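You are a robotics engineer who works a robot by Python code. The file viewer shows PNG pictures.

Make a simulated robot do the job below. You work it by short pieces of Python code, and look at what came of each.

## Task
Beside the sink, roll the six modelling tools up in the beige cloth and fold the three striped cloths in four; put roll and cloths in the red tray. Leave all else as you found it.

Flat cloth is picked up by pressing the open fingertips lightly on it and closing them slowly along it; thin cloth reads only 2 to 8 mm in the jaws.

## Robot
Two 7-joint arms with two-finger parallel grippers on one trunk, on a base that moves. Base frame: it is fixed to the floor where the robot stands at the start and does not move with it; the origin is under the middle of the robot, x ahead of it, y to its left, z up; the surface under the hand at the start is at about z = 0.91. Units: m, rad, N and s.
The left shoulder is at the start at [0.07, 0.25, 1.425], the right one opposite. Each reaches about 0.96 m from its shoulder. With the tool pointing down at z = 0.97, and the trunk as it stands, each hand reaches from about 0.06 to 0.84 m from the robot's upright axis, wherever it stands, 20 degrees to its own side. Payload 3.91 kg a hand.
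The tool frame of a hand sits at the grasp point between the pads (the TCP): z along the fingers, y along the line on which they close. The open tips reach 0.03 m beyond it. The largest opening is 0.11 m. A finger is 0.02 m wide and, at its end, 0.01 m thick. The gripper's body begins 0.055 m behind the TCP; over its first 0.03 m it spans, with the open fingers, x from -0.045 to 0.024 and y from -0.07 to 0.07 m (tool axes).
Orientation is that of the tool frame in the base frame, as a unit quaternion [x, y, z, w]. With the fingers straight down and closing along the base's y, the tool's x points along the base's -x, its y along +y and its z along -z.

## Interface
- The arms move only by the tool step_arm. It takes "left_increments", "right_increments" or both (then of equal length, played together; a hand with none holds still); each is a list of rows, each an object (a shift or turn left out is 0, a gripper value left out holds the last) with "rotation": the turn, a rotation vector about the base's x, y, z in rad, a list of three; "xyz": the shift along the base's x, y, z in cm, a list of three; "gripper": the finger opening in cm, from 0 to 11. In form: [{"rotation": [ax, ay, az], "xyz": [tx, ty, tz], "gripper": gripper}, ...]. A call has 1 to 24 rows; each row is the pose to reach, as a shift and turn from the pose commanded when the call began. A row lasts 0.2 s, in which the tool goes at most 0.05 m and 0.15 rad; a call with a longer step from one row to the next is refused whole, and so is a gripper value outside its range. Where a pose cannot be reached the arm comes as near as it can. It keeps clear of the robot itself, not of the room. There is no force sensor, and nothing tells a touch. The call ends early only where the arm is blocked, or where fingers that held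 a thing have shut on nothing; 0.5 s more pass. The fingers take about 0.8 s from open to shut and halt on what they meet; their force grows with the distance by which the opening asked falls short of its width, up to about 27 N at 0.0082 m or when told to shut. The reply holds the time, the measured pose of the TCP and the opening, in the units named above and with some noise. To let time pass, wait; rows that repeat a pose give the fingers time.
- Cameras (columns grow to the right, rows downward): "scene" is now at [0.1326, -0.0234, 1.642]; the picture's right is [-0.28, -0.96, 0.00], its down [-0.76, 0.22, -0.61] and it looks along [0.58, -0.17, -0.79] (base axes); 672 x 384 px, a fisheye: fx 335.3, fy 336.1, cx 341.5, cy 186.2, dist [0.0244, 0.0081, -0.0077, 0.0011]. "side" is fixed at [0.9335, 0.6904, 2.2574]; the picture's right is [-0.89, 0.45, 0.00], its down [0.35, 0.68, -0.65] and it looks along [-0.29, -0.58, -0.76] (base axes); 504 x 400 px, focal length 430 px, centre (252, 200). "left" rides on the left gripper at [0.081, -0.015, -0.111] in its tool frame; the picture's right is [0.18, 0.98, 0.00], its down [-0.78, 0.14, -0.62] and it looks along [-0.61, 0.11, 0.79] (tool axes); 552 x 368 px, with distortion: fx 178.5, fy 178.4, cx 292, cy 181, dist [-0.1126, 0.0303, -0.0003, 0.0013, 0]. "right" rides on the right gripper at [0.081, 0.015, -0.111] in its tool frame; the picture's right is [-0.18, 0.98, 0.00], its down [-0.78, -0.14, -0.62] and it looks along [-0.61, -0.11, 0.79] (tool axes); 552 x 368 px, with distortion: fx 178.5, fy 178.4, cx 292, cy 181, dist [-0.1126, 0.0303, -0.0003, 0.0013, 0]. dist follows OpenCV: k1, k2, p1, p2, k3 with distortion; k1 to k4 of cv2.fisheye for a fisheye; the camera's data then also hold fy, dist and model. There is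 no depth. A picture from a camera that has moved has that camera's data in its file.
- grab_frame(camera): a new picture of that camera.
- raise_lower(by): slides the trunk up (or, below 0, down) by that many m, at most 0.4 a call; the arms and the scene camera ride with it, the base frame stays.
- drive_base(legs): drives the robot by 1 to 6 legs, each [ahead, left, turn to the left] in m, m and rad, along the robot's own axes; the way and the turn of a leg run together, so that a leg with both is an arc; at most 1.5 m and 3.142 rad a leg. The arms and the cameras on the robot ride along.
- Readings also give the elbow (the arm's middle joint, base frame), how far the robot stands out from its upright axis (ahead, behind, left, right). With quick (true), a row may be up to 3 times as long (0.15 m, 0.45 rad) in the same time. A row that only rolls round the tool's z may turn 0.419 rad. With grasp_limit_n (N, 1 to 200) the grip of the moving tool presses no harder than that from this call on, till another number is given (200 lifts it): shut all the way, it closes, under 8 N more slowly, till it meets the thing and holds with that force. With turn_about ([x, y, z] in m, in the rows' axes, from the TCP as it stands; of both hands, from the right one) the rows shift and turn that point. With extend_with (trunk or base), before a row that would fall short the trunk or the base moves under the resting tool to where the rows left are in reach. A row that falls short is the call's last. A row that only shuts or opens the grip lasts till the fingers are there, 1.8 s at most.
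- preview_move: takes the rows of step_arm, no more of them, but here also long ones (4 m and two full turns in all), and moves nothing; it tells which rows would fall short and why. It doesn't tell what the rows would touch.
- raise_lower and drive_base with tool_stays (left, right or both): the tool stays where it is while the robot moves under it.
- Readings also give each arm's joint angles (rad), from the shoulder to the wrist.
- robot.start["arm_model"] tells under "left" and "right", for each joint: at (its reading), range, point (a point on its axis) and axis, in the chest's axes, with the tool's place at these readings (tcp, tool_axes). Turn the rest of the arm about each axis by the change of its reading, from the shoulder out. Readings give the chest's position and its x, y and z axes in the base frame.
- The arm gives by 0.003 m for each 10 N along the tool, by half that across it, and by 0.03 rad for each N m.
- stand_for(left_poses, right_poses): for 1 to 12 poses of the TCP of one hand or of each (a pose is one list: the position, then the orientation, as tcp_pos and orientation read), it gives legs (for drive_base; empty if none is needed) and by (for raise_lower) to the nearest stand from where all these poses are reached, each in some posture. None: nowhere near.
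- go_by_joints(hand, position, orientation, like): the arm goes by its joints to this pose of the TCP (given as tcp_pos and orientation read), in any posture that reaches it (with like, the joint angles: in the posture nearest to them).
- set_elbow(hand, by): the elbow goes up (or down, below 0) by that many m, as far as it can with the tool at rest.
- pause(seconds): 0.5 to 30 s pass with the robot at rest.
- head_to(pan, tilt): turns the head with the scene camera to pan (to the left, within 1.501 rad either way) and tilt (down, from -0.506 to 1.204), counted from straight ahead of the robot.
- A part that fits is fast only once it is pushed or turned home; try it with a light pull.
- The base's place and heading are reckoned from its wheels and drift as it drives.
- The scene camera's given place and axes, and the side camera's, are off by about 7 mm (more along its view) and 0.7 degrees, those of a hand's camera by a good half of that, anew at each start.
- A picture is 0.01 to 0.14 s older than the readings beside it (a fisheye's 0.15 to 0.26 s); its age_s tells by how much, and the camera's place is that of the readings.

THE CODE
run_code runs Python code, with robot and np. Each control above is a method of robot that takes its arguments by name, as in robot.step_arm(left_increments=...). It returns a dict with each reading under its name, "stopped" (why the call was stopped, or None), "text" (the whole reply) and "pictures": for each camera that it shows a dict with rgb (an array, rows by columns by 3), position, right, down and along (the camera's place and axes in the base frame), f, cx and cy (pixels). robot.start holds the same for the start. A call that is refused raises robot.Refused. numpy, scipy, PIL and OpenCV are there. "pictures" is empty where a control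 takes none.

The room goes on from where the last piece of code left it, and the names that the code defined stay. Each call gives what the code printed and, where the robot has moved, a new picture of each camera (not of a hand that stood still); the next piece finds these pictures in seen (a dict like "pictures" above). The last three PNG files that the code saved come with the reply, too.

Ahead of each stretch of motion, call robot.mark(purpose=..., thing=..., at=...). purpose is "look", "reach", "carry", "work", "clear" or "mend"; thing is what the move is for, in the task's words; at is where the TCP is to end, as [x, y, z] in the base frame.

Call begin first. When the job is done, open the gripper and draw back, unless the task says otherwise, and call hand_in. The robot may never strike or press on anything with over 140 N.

Request:
begin()

```text
The code runs in /workdir/runs/start0.
time_s: 0.0
left_tcp_pos: [0.6429, 0.155, 1.4512]
left_orientation: [0.001, 1.0, -0.001, -0.001]
left_width: 0.1099
left_joint angles: [2.056, 0.506, -1.758, 1.4, -1.164, 1.695, -2.264]
left_elbow: [0.3899, 0.4271, 1.589]
right_tcp_pos: [0.4237, -0.2685, 1.4712]
right_orientation: [-0.003, 1.0, 0.003, 0.001]
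right_width: 0.1099
right_joint angles: [2.426, 1.007, -1.878, 2.091, -0.977, 1.719, -2.087]
right_elbow: [0.2249, -0.578, 1.5951]
trunk travel left (down, up): [-0.86, 0.08]
robot x, y, heading: [-0.0013, -0.0028, -0.004]
stands out: [0.7, 0.29, 0.5, 0.66]
chest position: [0.0052, -0.0008, 1.4248]
chest axes: [[1.0, 0.0, -0.0037], [0.0, 1.0, 0.0006], [0.0037, -0.0006, 1.0]]
head pan, tilt: [-0.284, 0.913]
at 0 s; pictures: scene, right, left, side
```

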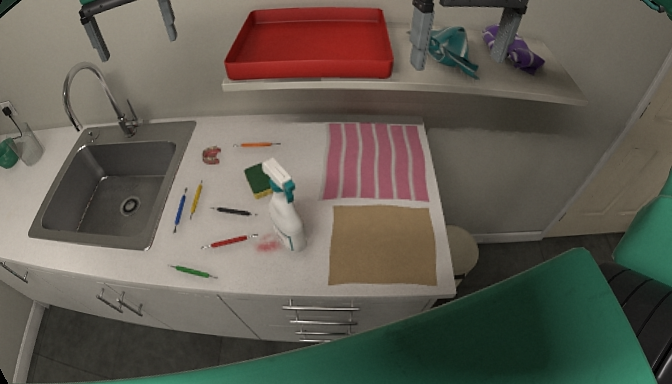

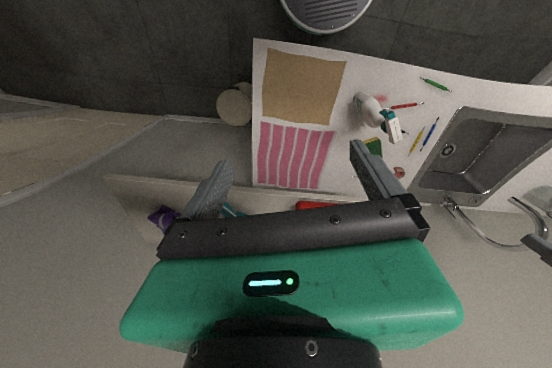

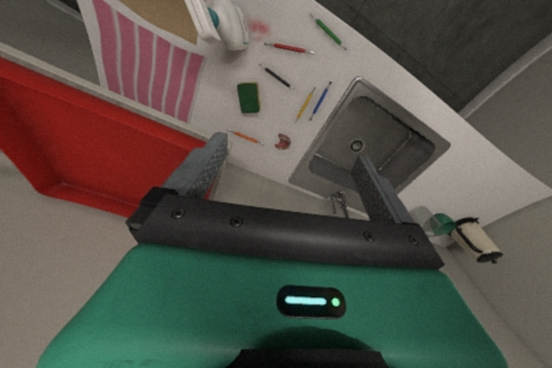

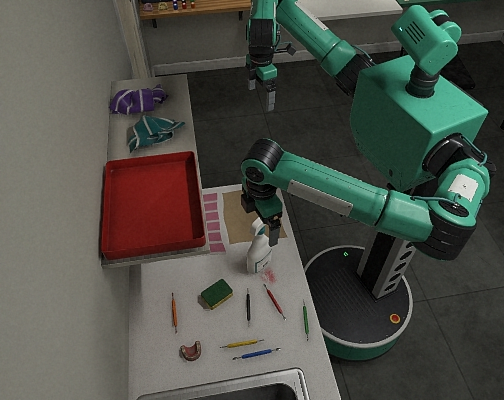

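```python
import cv2, json
from PIL import Image
s=robot.start
print(s.keys())
for k,v in s.items():
    if k not in ('pictures','text'): print(k, v)
for k,p in s['pictures'].items():
    print(k,{a:(b if a!='rgb' else b.shape) for a,b in p.items()})
def big(p,name,box=None,k=3):
    im=p['rgb'] if isinstance(p,dict) else p
    if box is not None: im=im[box[1]:box[3],box[0]:box[2]]
    Image.fromarray(np.ascontiguousarray(im).astype(np.uint8)).resize((int(im.shape[1]*k),int(im.shape[0]*k)),Image.BICUBIC).save(name)
big(s['pictures']['scene'],'a.png',k=2.5)
big(s['pictures']['side'],'b.png',k=3)
```

```text
dict_keys(['stopped', 'text', 'time_s', 'left_tcp_pos', 'left_orientation', 'left_width', 'left_joint angles', 'left_elbow', 'right_tcp_pos', 'right_orientation', 'right_width', 'right_joint angles', 'right_elbow', 'trunk travel left (down, up)', 'robot x, y, heading', 'stands out', 'chest position', 'chest axes', 'head pan, tilt', 'pictures', 'arm_model'])
stopped None
time_s 0.0
left_tcp_pos [0.6429, 0.155, 1.4512]
left_orientation [0.001, 1.0, -0.001, -0.001]
left_width 0.1099
left_joint angles [2.056, 0.506, -1.758, 1.4, -1.164, 1.695, -2.264]
left_elbow [0.3899, 0.4271, 1.589]
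right_tcp_pos [0.4237, -0.2685, 1.4712]
right_orientation [-0.003, 1.0, 0.003, 0.001]
right_width 0.1099
right_joint angles [2.426, 1.007, -1.878, 2.091, -0.977, 1.719, -2.087]
right_elbow [0.2249, -0.578, 1.5951]
trunk travel left (down, up) [-0.86, 0.08]
robot x, y, heading [-0.0013, -0.0028, -0.004]
stands out [0.7, 0.29, 0.5, 0.66]
chest position [0.0052, -0.0008, 1.4248]
chest axes [[1.0, 0.0, -0.0037], [0.0, 1.0, 0.0006], [0.0037, -0.0006, 1.0]]
head pan, tilt [-0.284, 0.913]
arm_model {'left': {'at': [2.05547, 0.50632, -1.75755, 1.39975, -1.16448, 1.69454, -2.26422], 'range': [[-1.15192, 2.96706], [-0.40143, 2.56563], [-2.56563, 2.56563], [0.03491, 2.51327], [-2.86234, 2.86234], [-2.00713, 2.00713], [-3.00197, 3.00197]], 'point': [[0.0648, 0.1753, 0.0005], [0.0648, 0.2509, 0.0004], [0.1574, 0.3091, 0.0496], [0.3838, 0.4278, 0.1656], [0.4722, 0.3498, 0.1888], [0.6312, 0.1576, 0.2212], [0.6315, 0.1574, 0.1662]], 'axis': [[0.0, -1.0, 0.0006], [-0.4691, 0.0005, 0.8831], [-0.7723, -0.4852, -0.41], [0.3814, 0.1618, -0.9101], [-0.632, 0.7641, -0.129], [0.7704, 0.6375, 0.0021], [-0.0052, 0.0031, 1.0]], 'slides': [False, False, False, False, False, False, False], 'tcp': [0.6322, 0.157, 0.0312], 'tool_axes': [[-1.0, 0.0021, -0.0052], [0.0021, 1.0, -0.0031], [0.0052, -0.0031, -1.0]]}, 'right': {'at': [2.42636, 1.00671, -1.87815, 2.0909, -0.97808, 1.71967, -2.08811], 'range': [[-1.15192, 2.96706], [-0.40143, 2.56563], [-2.56563, 2.56563], [0.03491, 2.51327], [-2.86234, 2.86234], [-2.00713, 2.00713], [-3.00197, 3.00197]], 'point': [[0.0648, -0.1735, 0.0007], [0.0648, -0.2491, 0.0007], [0.1066, -0.3505, 0.0494], [0.2195, -0.5769, 0.1711], [0.2901, -0.4844, 0.2007], [0.4113, -0.2674, 0.24], [0.4118, -0.2672, 0.185]], 'axis': [[0.0, -1.0, 0.0006], [0.7573, -0.0004, -0.6531], [0.3491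, -0.8448, 0.4054], [-0.5549, 0.1622, 0.816], [0.4817, 0.8623, 0.1562], [-0.8725, 0.4885, -0.0058], [0.0089, 0.004, -1.0]], 'slides': [False, False, False, False, False, False, False], 'tcp': [0.413, -0.2666, 0.05], 'tool_axes': [[-0.9999, -0.0069, -0.0089], [-0.0069, 1.0, 0.004], [0.0089, 0.004, -1.0]]}}
scene {'position': array([ 0.1326, -0.0234,  1.642 ]), 'right': array([-2.812e-01, -9.596e-01,  4.000e-04]), 'down': array([-0.7615,  0.2228, -0.6087]), 'along': array([ 0.584 , -0.1715, -0.7934]), 'f': 335.3, 'cx': 341.5, 'cy': 186.2, 'fy': 336.1, 'dist': array([ 0.0244,  0.0081, -0.0077,  0.0011]), 'model': 'fisheye', 'age_s': 0.202, 'rgb': (384, 672, 3)}
right {'position': array([ 0.3438, -0.253 ,  1.5815]), 'right': array([0.1705, 0.9854, 0.0061]), 'down': array([ 0.7757, -0.138 ,  0.6159]), 'along': array([ 0.6077, -0.1004, -0.7878]), 'f': 178.5, 'cx': 292.0, 'cy': 181.0, 'fy': 178.4, 'dist': array([-0.1126,  0.0303, -0.0003,  0.0013,  0.    ]), 'model': 'radial', 'age_s': 0.027, 'rgb': (368, 552, 3)}
left {'position': array([0.5621, 0.1402, 1.5625]), 'right': array([-1.772e-01,  9.842e-01, -8.000e-04]), 'down': array([0.777 , 0.1404, 0.6136]), 'along': array([ 0.604 ,  0.1081, -0.7896]), 'f': 178.5, 'cx': 292.0, 'cy': 181.0, 'fy': 178.4, 'dist': array([-0.1126,  0.0303, -0.0003,  0.0013,  0.    ]), 'model': 'radial', 'age_s': 0.042, 'rgb': (368, 552, 3)}
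side {'position': array([0.9335, 0.6904, 2.2574]), 'right': array([-0.8905,  0.4549,  0.    ]), 'down': array([ 0.347 ,  0.6794, -0.6465]), 'along': array([-0.2941, -0.5757, -0.7629]), 'f': 429.9, 'cx': 252.0, 'cy': 200.0, 'age_s': 0.121, 'rgb': (400, 504, 3)}
at 0 s; pictures: a.png, b.png
```

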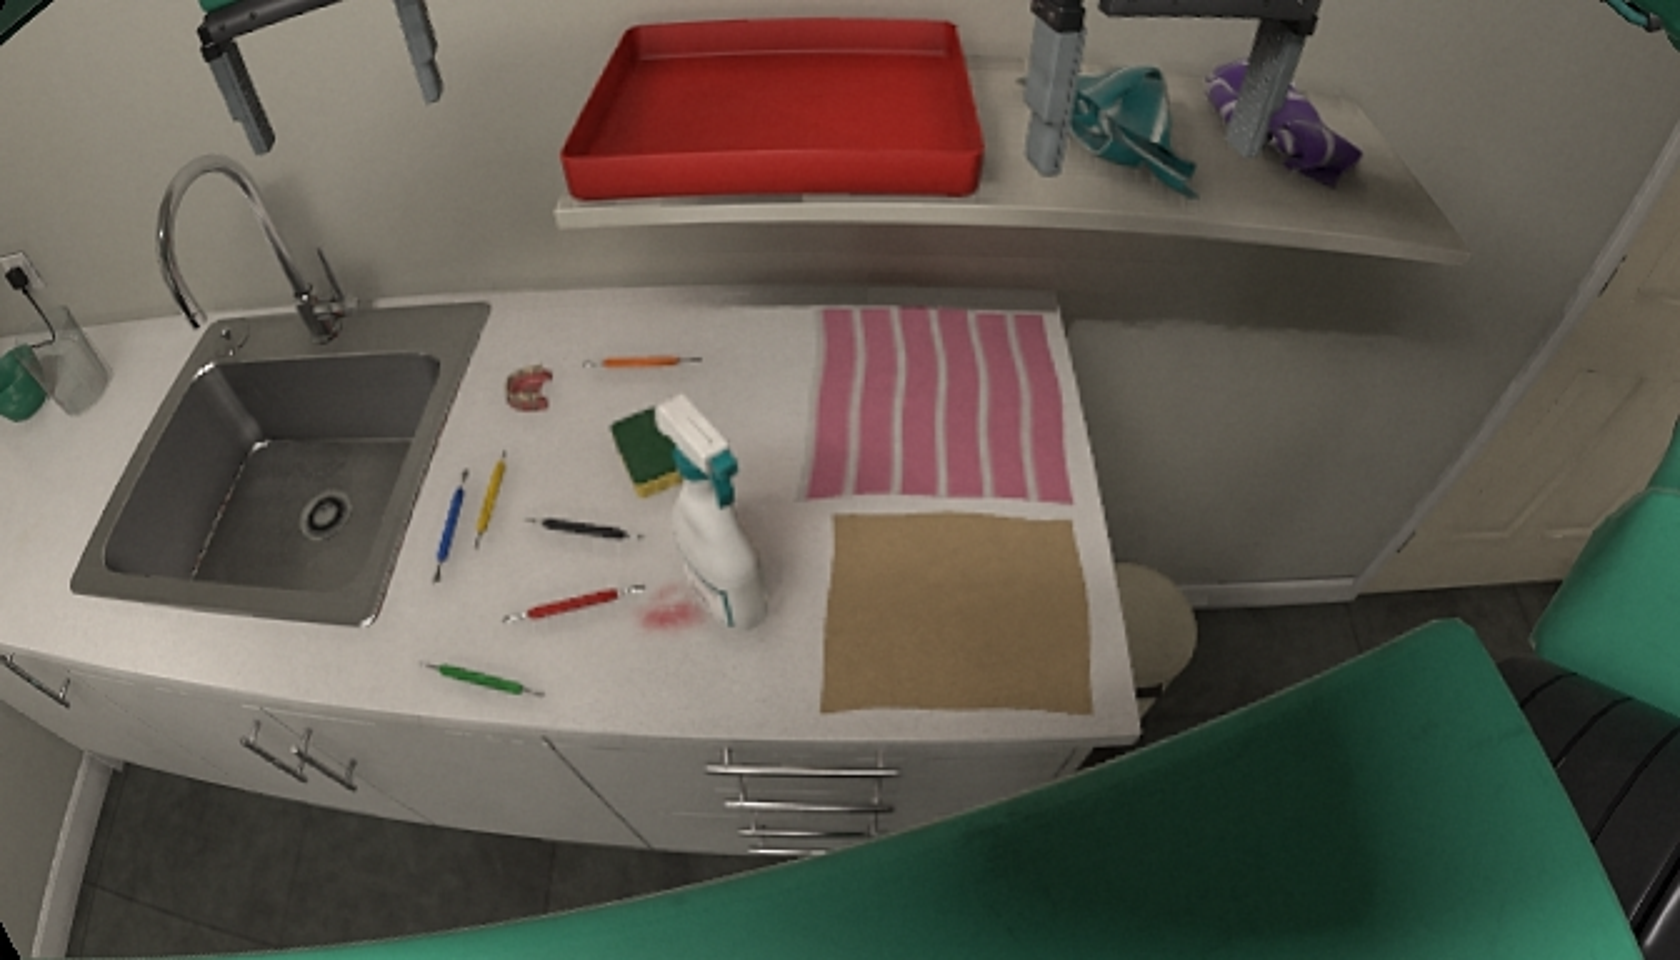

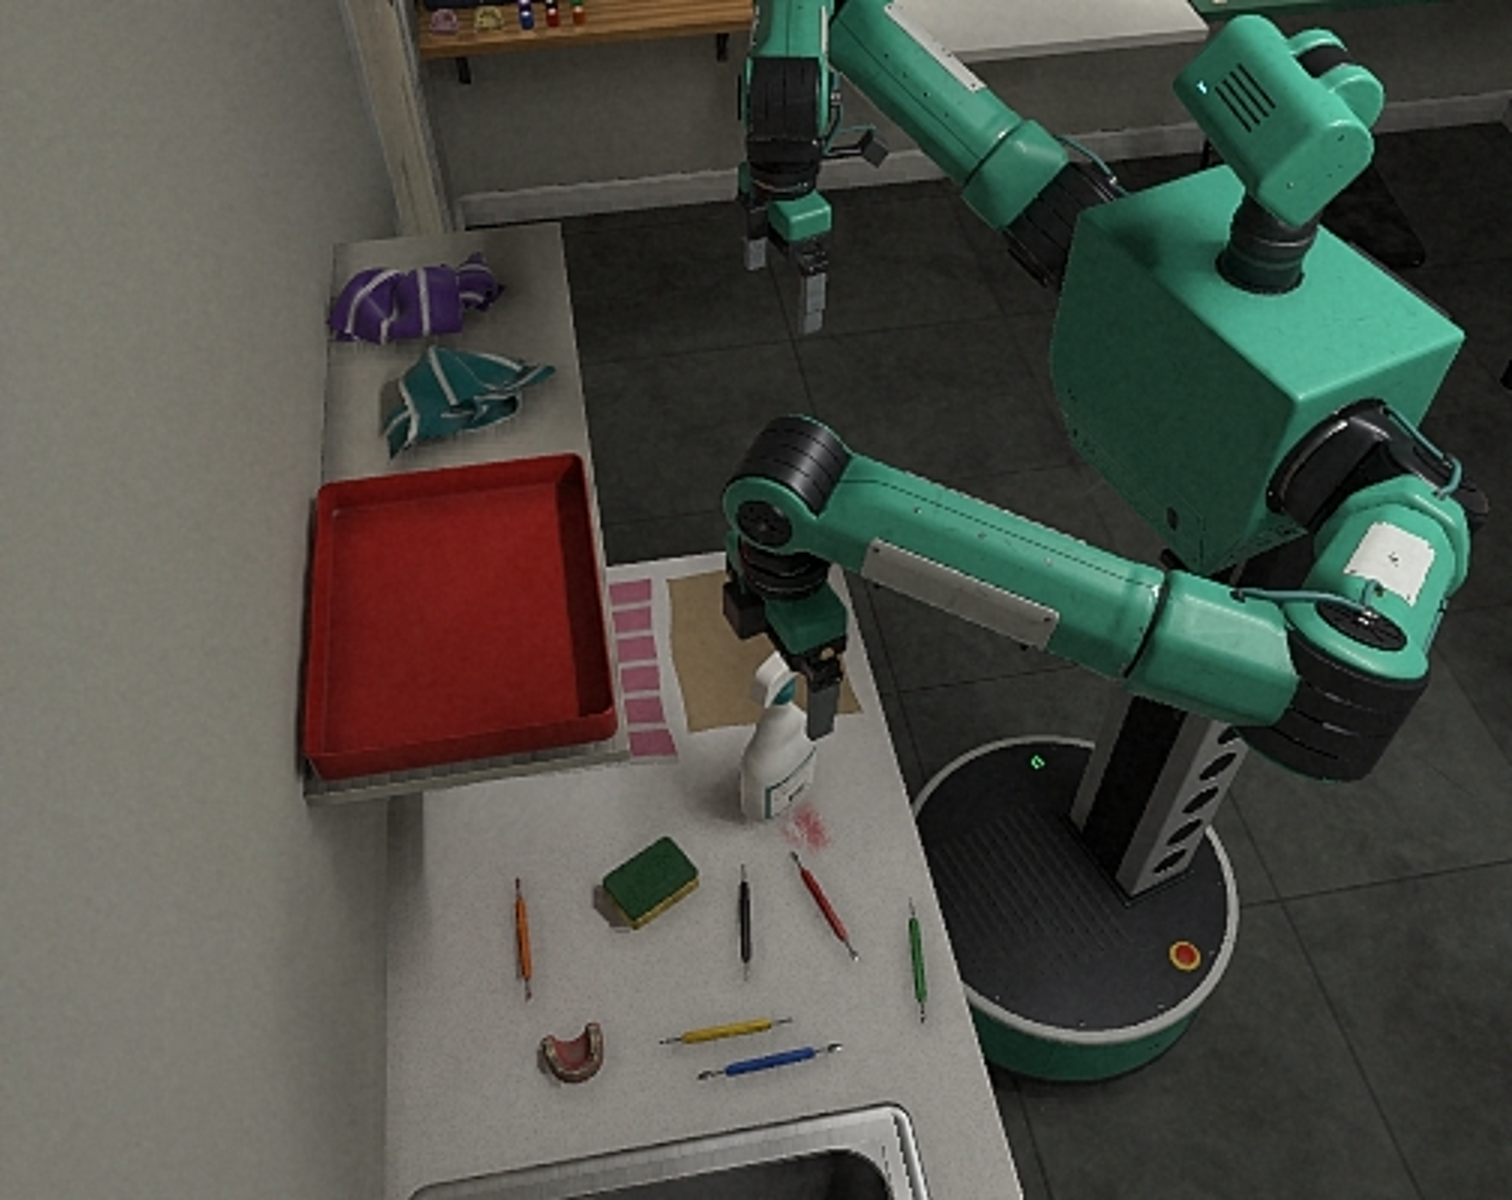

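```python
from scipy.spatial.transform import Rotation as Rot
def camR(p): return np.array([p['right'],p['down'],p['along']])
def proj(p,X):
    X=np.atleast_2d(np.asarray(X,float)); c=(X-p['position'])@camR(p).T
    fx=p['f']; fy=p.get('fy',fx)
    m=p.get('model')
    if m=='fisheye':
        r=np.hypot(c[:,0],c[:,1]); th=np.arctan2(r,c[:,2]); k=p['dist']
        td=th*(1+k[0]*th**2+k[1]*th**4+k[2]*th**6+k[3]*th**8)
        sc=td/np.maximum(r,1e-9); x=c[:,0]*sc; y=c[:,1]*sc
    else:
        z=np.where(c[:,2]>1e-4,c[:,2],np.nan)
        x=c[:,0]/z; y=c[:,1]/z
        if m=='radial':
            k1,k2,p1,p2,k3=p['dist']; r2=x*x+y*y; f=1+k1*r2+k2*r2*r2+k3*r2**3
            x,y=x*f+2*p1*x*y+p2*(r2+2*x*x), y*f+p1*(r2+2*y*y)+2*p2*x*y
    return np.c_[x*fx+p['cx'],y*fy+p['cy']]
def ray(p,u,v):
    fx=p['f']; fy=p.get('fy',fx); x=(u-p['cx'])/fx; y=(v-p['cy'])/fy
    m=p.get('model')
    if m=='fisheye':
        td=np.hypot(x,y); th=td; k=p['dist']
        for i in range(30): th=td/(1+k[0]*th**2+k[1]*th**4+k[2]*th**6+k[3]*th**8)
        d=np.array([x/max(td,1e-9)*np.sin(th),y/max(td,1e-9)*np.sin(th),np.cos(th)])
    else:
        if m=='radial':
            k1,k2,p1,p2,k3=p['dist']; x0,y0=x,y
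            for i in range(100):
                r2=x*x+y*y; f=1+k1*r2+k2*r2*r2+k3*r2**3
                x,y=0.5*x+0.5*(x0-(2*p1*x*y+p2*(r2+2*x*x)))/f,0.5*y+0.5*(y0-(p1*(r2+2*y*y)+2*p2*x*y))/f
        d=np.array([x,y,1.])
    d=camR(p).T@d
    return d/np.linalg.norm(d)
def onz(p,u,v,z):
    d=ray(p,u,v); return p['position']+d*(z-p['position'][2])/d[2]
def tri(*obs):
    A=np.zeros((3,3));b=np.zeros(3);L=[]
    for p,u,v in obs:
        d=ray(p,u,v); M=np.eye(3)-np.outer(d,d); A+=M; b+=M@p['position']; L.append((M,p['position']))
    X=np.linalg.solve(A,b)
    return X.round(4),[round(float(np.linalg.norm(M@(X-o))),4) for M,o in L]
def top(p,z,xr,yr,res=0.001,name=None,grid=0.05,marks=None):
    # picture: up = +x, left = +y
    xs=np.arange(xr[1],xr[0],-res); ys=np.arange(yr[1],yr[0],-res)
    Y,X=np.meshgrid(ys,xs); P=np.c_[X.ravel(),Y.ravel(),np.full(X.size,z)]
    uv=proj(p,P).astype(np.float32); uv=np.nan_to_num(uv,nan=-100)
    im=cv2.remap(np.ascontiguousarray(p['rgb']).astype(np.uint8),uv[:,0].reshape(X.shape),uv[:,1].reshape(X.shape),cv2.INTER_CUBIC)
    if grid:
        ov=im.copy()
        for gx in np.arange(np.ceil(xr[0]/grid)*grid,xr[1],grid):
            r=int(round((xr[1]-gx)/res)); cv2.line(ov,(0,r),(im.shape[1],r),(0,255,255),1); cv2.putText(im,'%.2f'%gx,(2,r-2),0,0.45,(255,255,0),1);cv2.putText(ov,'%.2f'%gx,(2,r-2),0,0.45,(255,255,0),1)
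        for gy in np.arange(np.ceil(yr[0]/grid)*grid,yr[1],grid):
            c=int(round((yr[1]-gy)/res)); cv2.line(ov,(c,0),(c,im.shape[0]),(0,255,255),1); cv2.putText(im,'%.2f'%gy,(c+2,12),0,0.4,(255,255,0),1);cv2.putText(ov,'%.2f'%gy,(c+2,12),0,0.4,(255,255,0),1)
        im=cv2.addWeighted(im,0.75,ov,0.25,0)
    if marks is not None:
        for m in marks: cv2.circle(im,(int((yr[1]-m[1])/res),int((xr[1]-m[0])/res)),4,(255,0,0),1)
    if name: Image.fromarray(im).save(name)
    return im
P0=s['pictures']; sc=P0['scene']; sd=P0['side']
def S(u,v): return (sc,(u+.5)/2.5-.5,(v+.5)/2.5-.5)
def D(u,v): return (sd,(u+.5)/3-.5,(v+.5)/3-.5)
print('shelf near-left',tri(S(556,210),D(629,751)))
print('shelf near-right',tri(S(1467,252),D(560,223)))
print('shelf far-right',tri(S(1352,97),D(333,245)))
print('tray nl rim',tri(S(563,156),D(614,712)))
print('tray nr rim',tri(S(981,150),D(580,456)))
print('tray fl rim',tri(S(630,28),D(306,753)))
print('tray fr rim',tri(S(955,21),D(320,486)))
print('orange l',tri(S(585,364),D(529,998)))
print('orange r',tri(S(702,359),D(518,877)))
print('green l',tri(S(421,663),D(923,1021)))
print('green r',tri(S(544,694),D(912,899)))
print('red l',tri(S(504,620),D(856,959)))
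print('red r',tri(S(644,588),D(793,852)))
print('beige nl',tri(S(821,712),D(862,713)))
print('beige fl',tri(S(834,515),D(689,731)))
print('beige fr',tri(S(1072,520),D(667,579)))
print('pink nl',tri(S(797,501),D(678,762)))
print('bottle top',tri(S(675,402),D(765,668)))
top(sc,0.91,(0.2,1.0),(-0.6,0.6),name='a.png')
top(P0['right'],0.91,(0.2,1.0),(-0.6,0.6),name='b.png')
top(P0['left'],0.91,(0.2,1.0),(-0.6,0.6),name='c.png')
```

```text
shelf near-left (array([0.7362, 0.0519, 1.2633]), [0.0038, 0.0038])
shelf near-right (array([ 0.4941, -0.7366,  1.2707]), [0.0147, 0.0147])
shelf far-right (array([ 0.7731, -0.8286,  1.2692]), [0.0133, 0.0133])
tray nl rim (array([0.7409, 0.0361, 1.3087]), [0.0032, 0.0032])
tray nr rim (array([ 0.6451, -0.2792,  1.3112]), [0.007, 0.007])
tray fl rim (array([ 0.9971, -0.0404,  1.3078]), [0.0083, 0.0083])
tray fr rim (array([ 0.902 , -0.3611,  1.3082]), [0.0082, 0.0082])
orange l (array([0.8896, 0.0883, 0.9467]), [0.0071, 0.0071])
orange r (array([ 0.8516, -0.0509,  0.9478]), [0.0062, 0.0062])
green l (array([0.5338, 0.2943, 0.9474]), [0.0027, 0.0027])
green r (array([0.4724, 0.1702, 0.95  ]), [0.0019, 0.0019])
red l (array([0.5616, 0.2034, 0.9473]), [0.0032, 0.0032])
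red r (array([0.5614, 0.0593, 0.9483]), [0.0037, 0.0037])
beige nl (array([ 0.3948, -0.0724,  0.9495]), [0.0034, 0.0034])
beige fl (array([ 0.5956, -0.1427,  0.9473]), [0.0069, 0.0069])
beige fr (array([ 0.5191, -0.3741,  0.9511]), [0.0089, 0.0089])
pink nl (array([ 0.6255, -0.1112,  0.9428]), [0.0064, 0.0064])
bottle top (array([ 0.557 , -0.017 ,  1.1983]), [0.0069, 0.0069])
at 0 s; pictures: a.png, b.png, c.png
```

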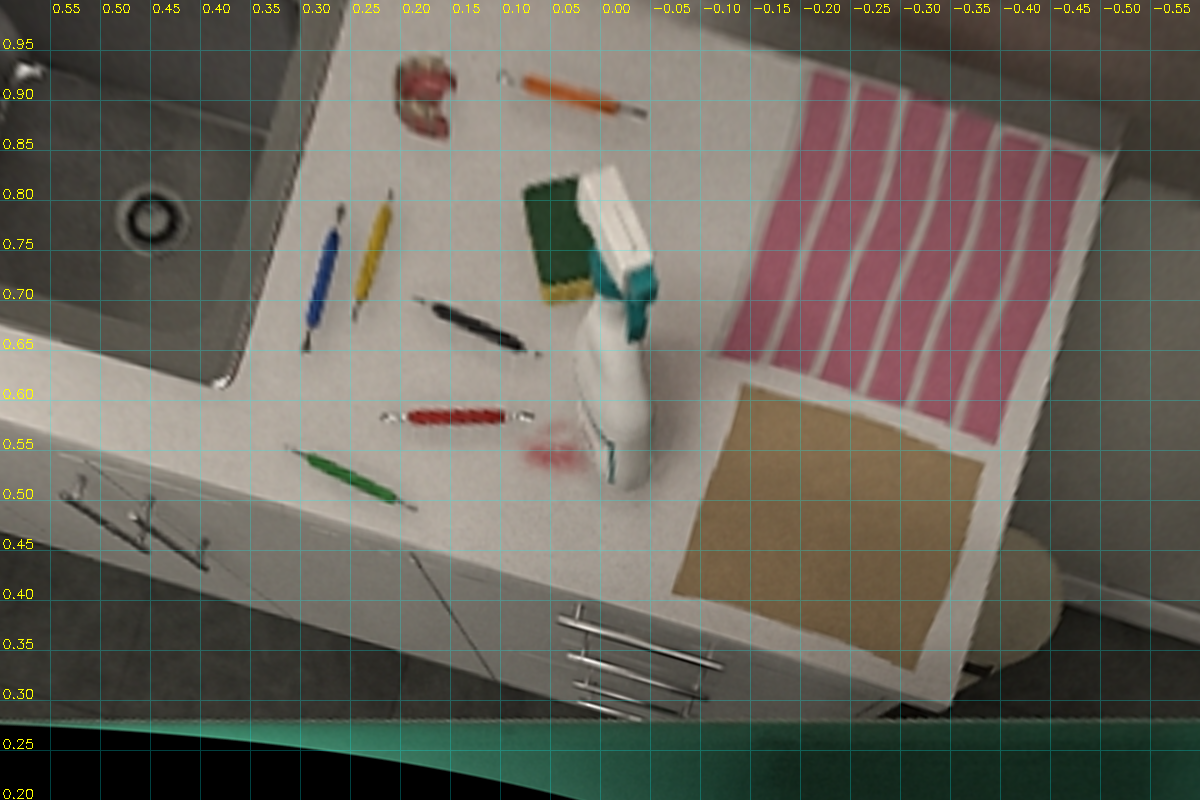

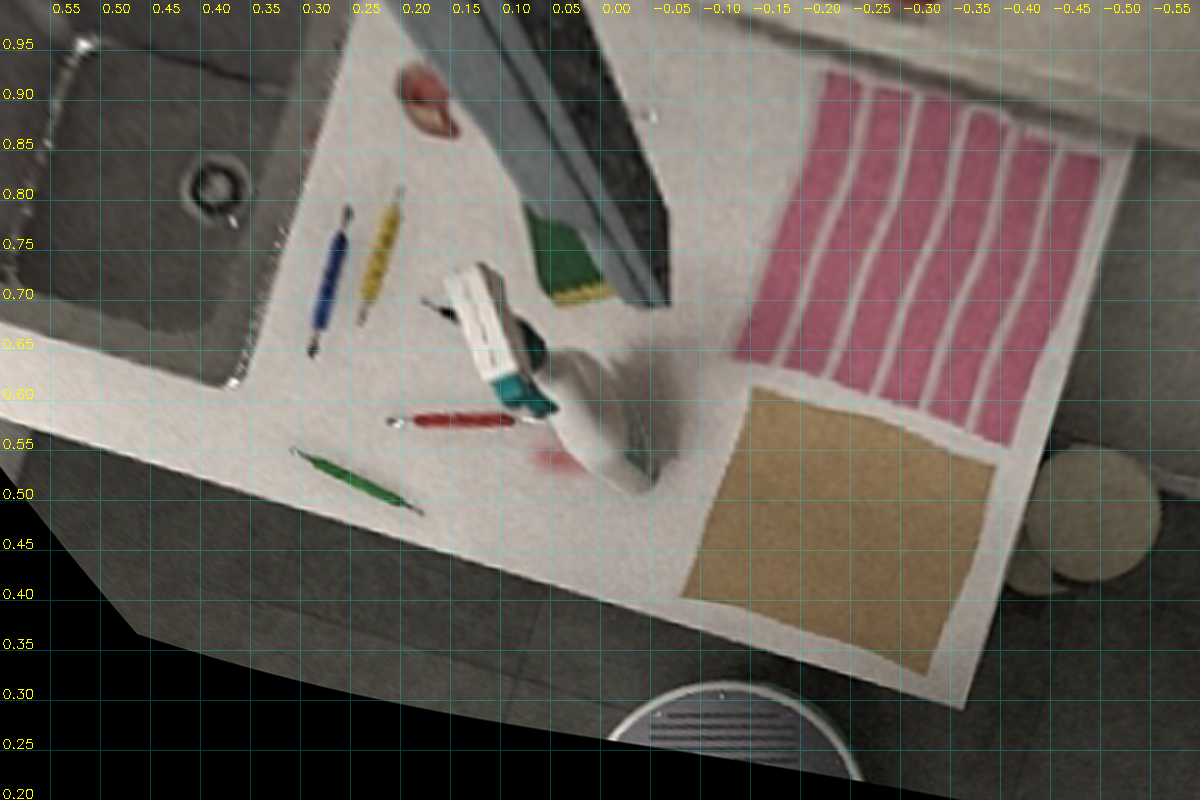

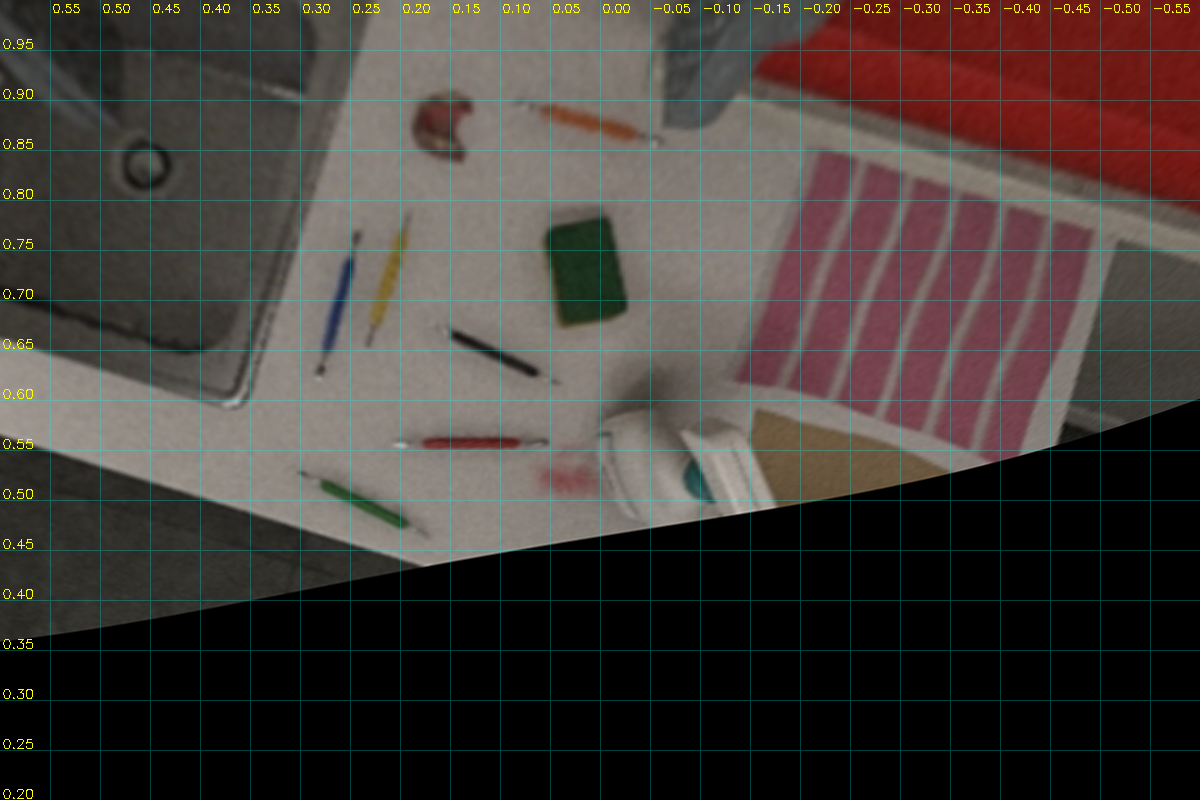

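```python
from scipy.optimize import least_squares
def TP(p,c,r):  # pixel of the rectified picture -> camera pixel
    return proj(p,[1.0-r*0.001,0.6-c*0.001,0.91])[0]
R_=P0['right'];L_=P0['left']
obs={
 'green l':{'scene':TP(sc,289,448),'right':TP(R_,293,450),'left':TP(L_,301,472),'side':D(923,1021)[1:]},
 'green r':{'scene':TP(sc,416,510),'right':TP(R_,423,514),'left':TP(L_,429,537),'side':D(912,899)[1:]},
 'red c':{'scene':TP(sc,457,417),'right':TP(R_,464,420),'left':TP(L_,471,443),'side':D(825,906)[1:]},
 'blue c':{'scene':TP(sc,324,278),'right':TP(R_,331,282),'left':TP(L_,340,304),'side':D(770,1061)[1:]},
 'yel c':{'scene':TP(sc,373,254),'right':TP(R_,382,258),'left':TP(L_,390,280),'side':D(727,1030)[1:]},
 'black c':{'scene':TP(sc,478,327),'left':TP(L_,495,353),'side':D(745,922)[1:]},
 'orange c':{'scene':TP(sc,571,95),'left':TP(L_,588,123),'side':D(523,938)[1:]},
 'beige nl':{'scene':TP(sc,672,593),'right':TP(R_,680,597),'side':D(862,713)[1:]},
 'beige fl':{'scene':TP(sc,743,384),'right':TP(R_,752,387),'left':TP(L_,756,408),'side':D(689,731)[1:]},
 'beige fr':{'scene':TP(sc,984,463),'right':TP(R_,997,466),'side':D(667,579)[1:]},
 'beige nr':{'scene':TP(sc,915,671),'right':TP(R_,926,676)},
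 'pink nr':{'scene':TP(sc,996,444),'right':TP(R_,1008,447),'side':D(651,578)[1:]},
 'pink fr':{'scene':TP(sc,1090,158),'right':TP(R_,1104,158)},
 'cnt nr':{'scene':TP(sc,950,705),'right':TP(R_,964,709)},
 'tray nl':{'scene':S(563,156)[1:],'side':D(614,712)[1:]},
 'tray nr':{'scene':S(981,150)[1:],'side':D(580,456)[1:]},
 'tray fl':{'scene':S(630,28)[1:],'side':D(306,753)[1:]},
 'tray fr':{'scene':S(955,21)[1:],'side':D(320,486)[1:]},
 'shelf nl':{'scene':S(556,210)[1:],'side':D(629,751)[1:]},
 'shelf nr':{'scene':S(1467,252)[1:],'side':D(560,223)[1:],'right':(103,176)},
}
def adj(p,d):
    q=dict(p); Rm=camR(p).T  # columns = cam axes
    q['position']=p['position']+Rm@d[:3]; R2=Rm@Rot.from_rotvec(d[3:]).as_matrix()
    q['right'],q['down'],q['along']=R2.T; return q
names=list(obs); cams=['scene','side','right','left']
X0=np.array([tri(*[(P0[c],*uv) for c,uv in obs[n].items()])[0] for n in names])
def res(x):
    d=x[:24].reshape(4,6); X=x[24:].reshape(-1,3); r=[]
    C={c:adj(P0[c],d[i]) for i,c in enumerate(cams)}
    for i,n in enumerate(names):
        for c,uv in obs[n].items(): r+=list((proj(C[c],X[i])[0]-np.array(uv))/0.5)
    for i,c in enumerate(cams):
        sp,sr=(0.006,0.008) if i<2 else (0.004,0.006)
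        r+=list(d[i,:3]/sp)+list(d[i,3:]/sr)
    zz=X[:14,2]-np.array([.005]*7+[.002]*6+[0]); r+=list((zz-zz.mean())/0.001)
    return np.array(r)
o=least_squares(res,np.r_[np.zeros(24),X0.ravel()])
dcam=dict(zip(cams,o.x[:24].reshape(4,6))); XB=dict(zip(names,o.x[24:].reshape(-1,3)))
print(o.cost); 
for c in cams: print(c,dcam[c].round(4))
th=-0.293; A=np.array([np.cos(th),np.sin(th),0]);B=np.array([-np.sin(th),np.cos(th),0])
for n in names: print(n,XB[n].round(4),'a,b',round(XB[n]@A,4),round(XB[n]@B,4))
sc2=adj(sc,dcam['scene'])
for uv in [(1139,738),(545,720),(0,640)]:
    X=onz(sc2,*S(*uv)[1:],0.942); print('edge',X@A,X@B)
for z in (0.80,0.83,0.86): 
    X=onz(sc2,*S(800,771)[1:],z); print('handle',z,X@A)
for z in (0.0,0.1): 
    X=onz(sc2,*S(650,848)[1:],z); print('cab bottom',z,X@A)
```

```text
18.10742725618412
scene [ 0.0047  0.0036 -0.0048  0.0001  0.0106 -0.0029]
side [-0.004  -0.0009  0.0026 -0.0088 -0.0005 -0.0043]
right [ 0.0025 -0.0019 -0.0018  0.0069 -0.0023 -0.0042]
left [-0.0006  0.003   0.0027 -0.0064  0.0002 -0.0054]
green l [0.5362 0.2933 0.9232] a,b 0.4286 0.4357
green r [0.4741 0.1681 0.9237] a,b 0.4054 0.2979
red c [0.5658 0.1284 0.9231] a,b 0.5046 0.2864
blue c [0.7009 0.2573 0.9233] a,b 0.5967 0.4487
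yel c [0.7251 0.2085 0.9231] a,b 0.634 0.4091
black c [0.654  0.1063 0.9232] a,b 0.5954 0.2907
orange c [0.8811 0.0144 0.9233] a,b 0.8394 0.2683
beige nl [ 0.3948 -0.0822  0.9201] a,b 0.4017 0.0354
beige fl [ 0.6012 -0.1532  0.9202] a,b 0.6198 0.027
beige fr [ 0.5236 -0.3932  0.9203] a,b 0.6148 -0.2252
beige nr [ 0.3173 -0.3236  0.9202] a,b 0.3973 -0.2182
pink nr [ 0.5423 -0.4047  0.9203] a,b 0.636 -0.2308
pink fr [ 0.8255 -0.4985  0.9203] a,b 0.9343 -0.2388
cnt nr [ 0.2844 -0.3603  0.9179] a,b 0.3763 -0.2629
tray nl [0.7479 0.0321 1.2972] a,b 0.7068 0.2467
tray nr [ 0.6513 -0.2902  1.2981] a,b 0.7073 -0.0897
tray fl [ 1.0061 -0.0459  1.2962] a,b 0.9765 0.2466
tray fr [ 0.9102 -0.3722  1.2962] a,b 0.9789 -0.0935
shelf nl [0.7431 0.0479 1.2504] a,b 0.6976 0.2605
shelf nr [ 0.4955 -0.7587  1.2545] a,b 0.6935 -0.5832
edge 0.3626962494433732 -0.25082752837965905
edge 0.37432345432227226 0.2846792822747194
edge 0.3724590760960959 1.103076954266123
handle 0.8 0.3817418073439743
handle 0.83 0.3727166765614535
handle 0.86 0.36369154577893276
cab bottom 0.0 0.4496931806220198
cab bottom 0.1 0.43011818615682135
at 0 s; pictures: none, as the robot has not moved
```

```python
robot.mark(purpose="reach",thing="modelling tools (stand square to the counter)",at=[0.67,-0.08,1.45])
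r=robot.drive_base(legs=[[0.026,-0.034,-0.289]])
print(r['text'])
r=robot.head_to(pan=0.03,tilt=0.913)
print(r['text'])
```

```text
time_s: 1.9
left_tcp_pos: [0.681, -0.0734, 1.4515]
left_orientation: [0.144, 0.99, 0.0, -0.002]
left_width: 0.1099
left_joint angles: [2.056, 0.504, -1.758, 1.4, -1.164, 1.696, -2.264]
left_elbow: [0.516, 0.2599, 1.59]
right_tcp_pos: [0.3512, -0.4168, 1.4708]
right_orientation: [0.14, 0.99, 0.003, 0.0]
right_width: 0.1099
right_joint angles: [2.426, 1.007, -1.878, 2.091, -0.977, 1.719, -2.089]
right_elbow: [0.0731, -0.6559, 1.5949]
trunk travel left (down, up): [-0.86, 0.08]
robot x, y, heading: [0.0215, -0.0371, -0.289]
stands out: [0.7, 0.29, 0.5, 0.66]
chest position: [0.0257, -0.0414, 1.425]
chest axes: [[0.9588, -0.2841, -0.0037], [0.2841, 0.9588, 0.0014], [0.0032, -0.0024, 1.0]]
head pan, tilt: [-0.284, 0.913]
time_s: 3.1
left_tcp_pos: [0.6814, -0.0718, 1.4516]
left_orientation: [0.144, 0.99, -0.001, -0.002]
left_width: 0.1099
left_joint angles: [2.056, 0.506, -1.758, 1.4, -1.164, 1.696, -2.264]
left_elbow: [0.5159, 0.26, 1.5891]
right_tcp_pos: [0.3518, -0.4156, 1.471]
right_orientation: [0.14, 0.99, 0.003, 0.0]
right_width: 0.1099
right_joint angles: [2.426, 1.007, -1.878, 2.089, -0.977, 1.719, -2.089]
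right_elbow: [0.0739, -0.6561, 1.5951]
trunk travel left (down, up): [-0.86, 0.08]
robot x, y, heading: [0.0215, -0.0369, -0.289]
stands out: [0.7, 0.29, 0.5, 0.66]
chest position: [0.0261, -0.0403, 1.4247]
chest axes: [[0.9589, -0.2838, -0.0037], [0.2838, 0.9589, 0.0007], [0.0034, -0.0017, 1.0]]
head pan, tilt: [0.03, 0.913]
at 3 s; pictures: scene, right, left, side
```

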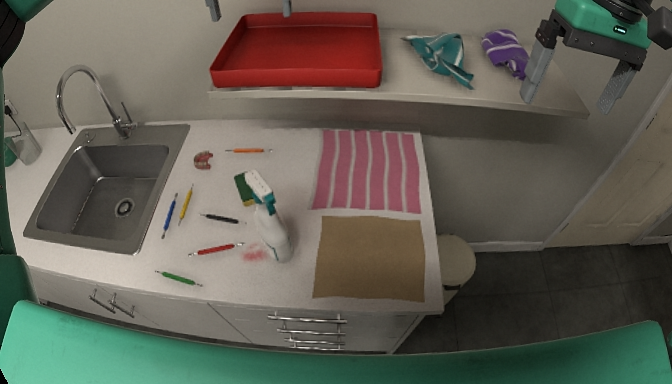

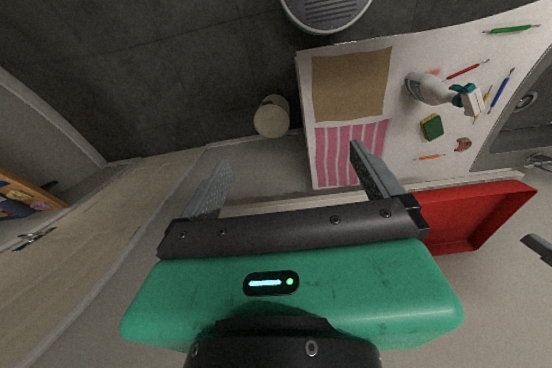

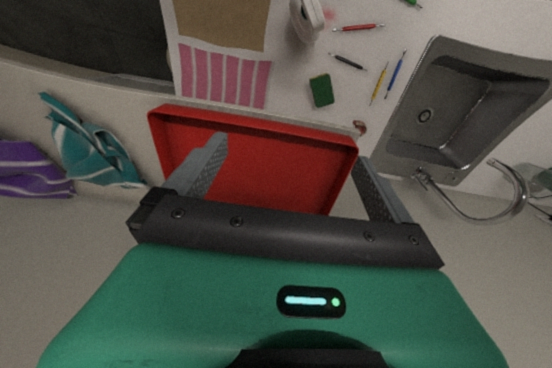

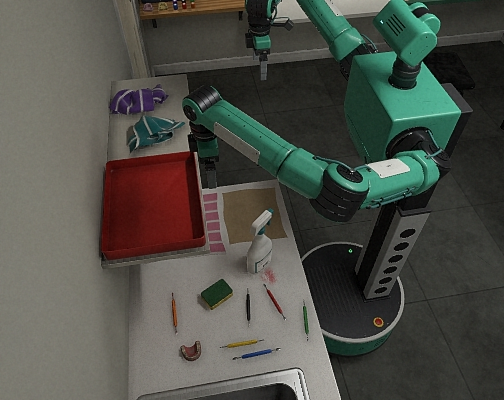

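```python
TH=-0.293; RC=Rot.from_euler('z',TH).as_matrix()   # counter -> base
def c2b(p): return RC@np.asarray(p,float)
def b2c(p): return RC.T@np.asarray(p,float)
def toC(p):
    q=dict(p)
    for k in ('position','right','down','along'): q[k]=b2c(p[k])
    return q
def grabraw(name,n=4):
    ps=[robot.grab_frame(camera=name)['pictures'][name] for i in range(n)]
    q=dict(ps[0]); q['rgb']=np.clip(np.mean([p['rgb'].astype(float) for p in ps],0)+.5,0,255).astype(np.uint8)
    for k in ('position','right','down','along'): q[k]=np.mean([p[k] for p in ps],0)
    q=toC(q); q['name']=name; return q
def fix(q): return adj(q,dcam[q['name']])
def grab(name,n=4): return fix(grabraw(name,n))
RAW1={c:grabraw(c,6) for c in cams}
RAW0={c:dict(toC(P0[c]),name=c) for c in cams}
G={c:fix(RAW1[c]) for c in cams}
ZC=0.918
top(G['scene'],ZC+.004,(0.3,1.0),(-0.35,0.55),res=0.00075,name='a.png')
top(G['right'],ZC+.004,(0.3,1.0),(-0.35,0.55),res=0.00075,name='b.png')
top(G['side'],ZC+.004,(0.3,1.0),(-0.35,0.55),res=0.00075,name='c.png')
```

```text
at 3 s; pictures: a.png, b.png, c.png
```

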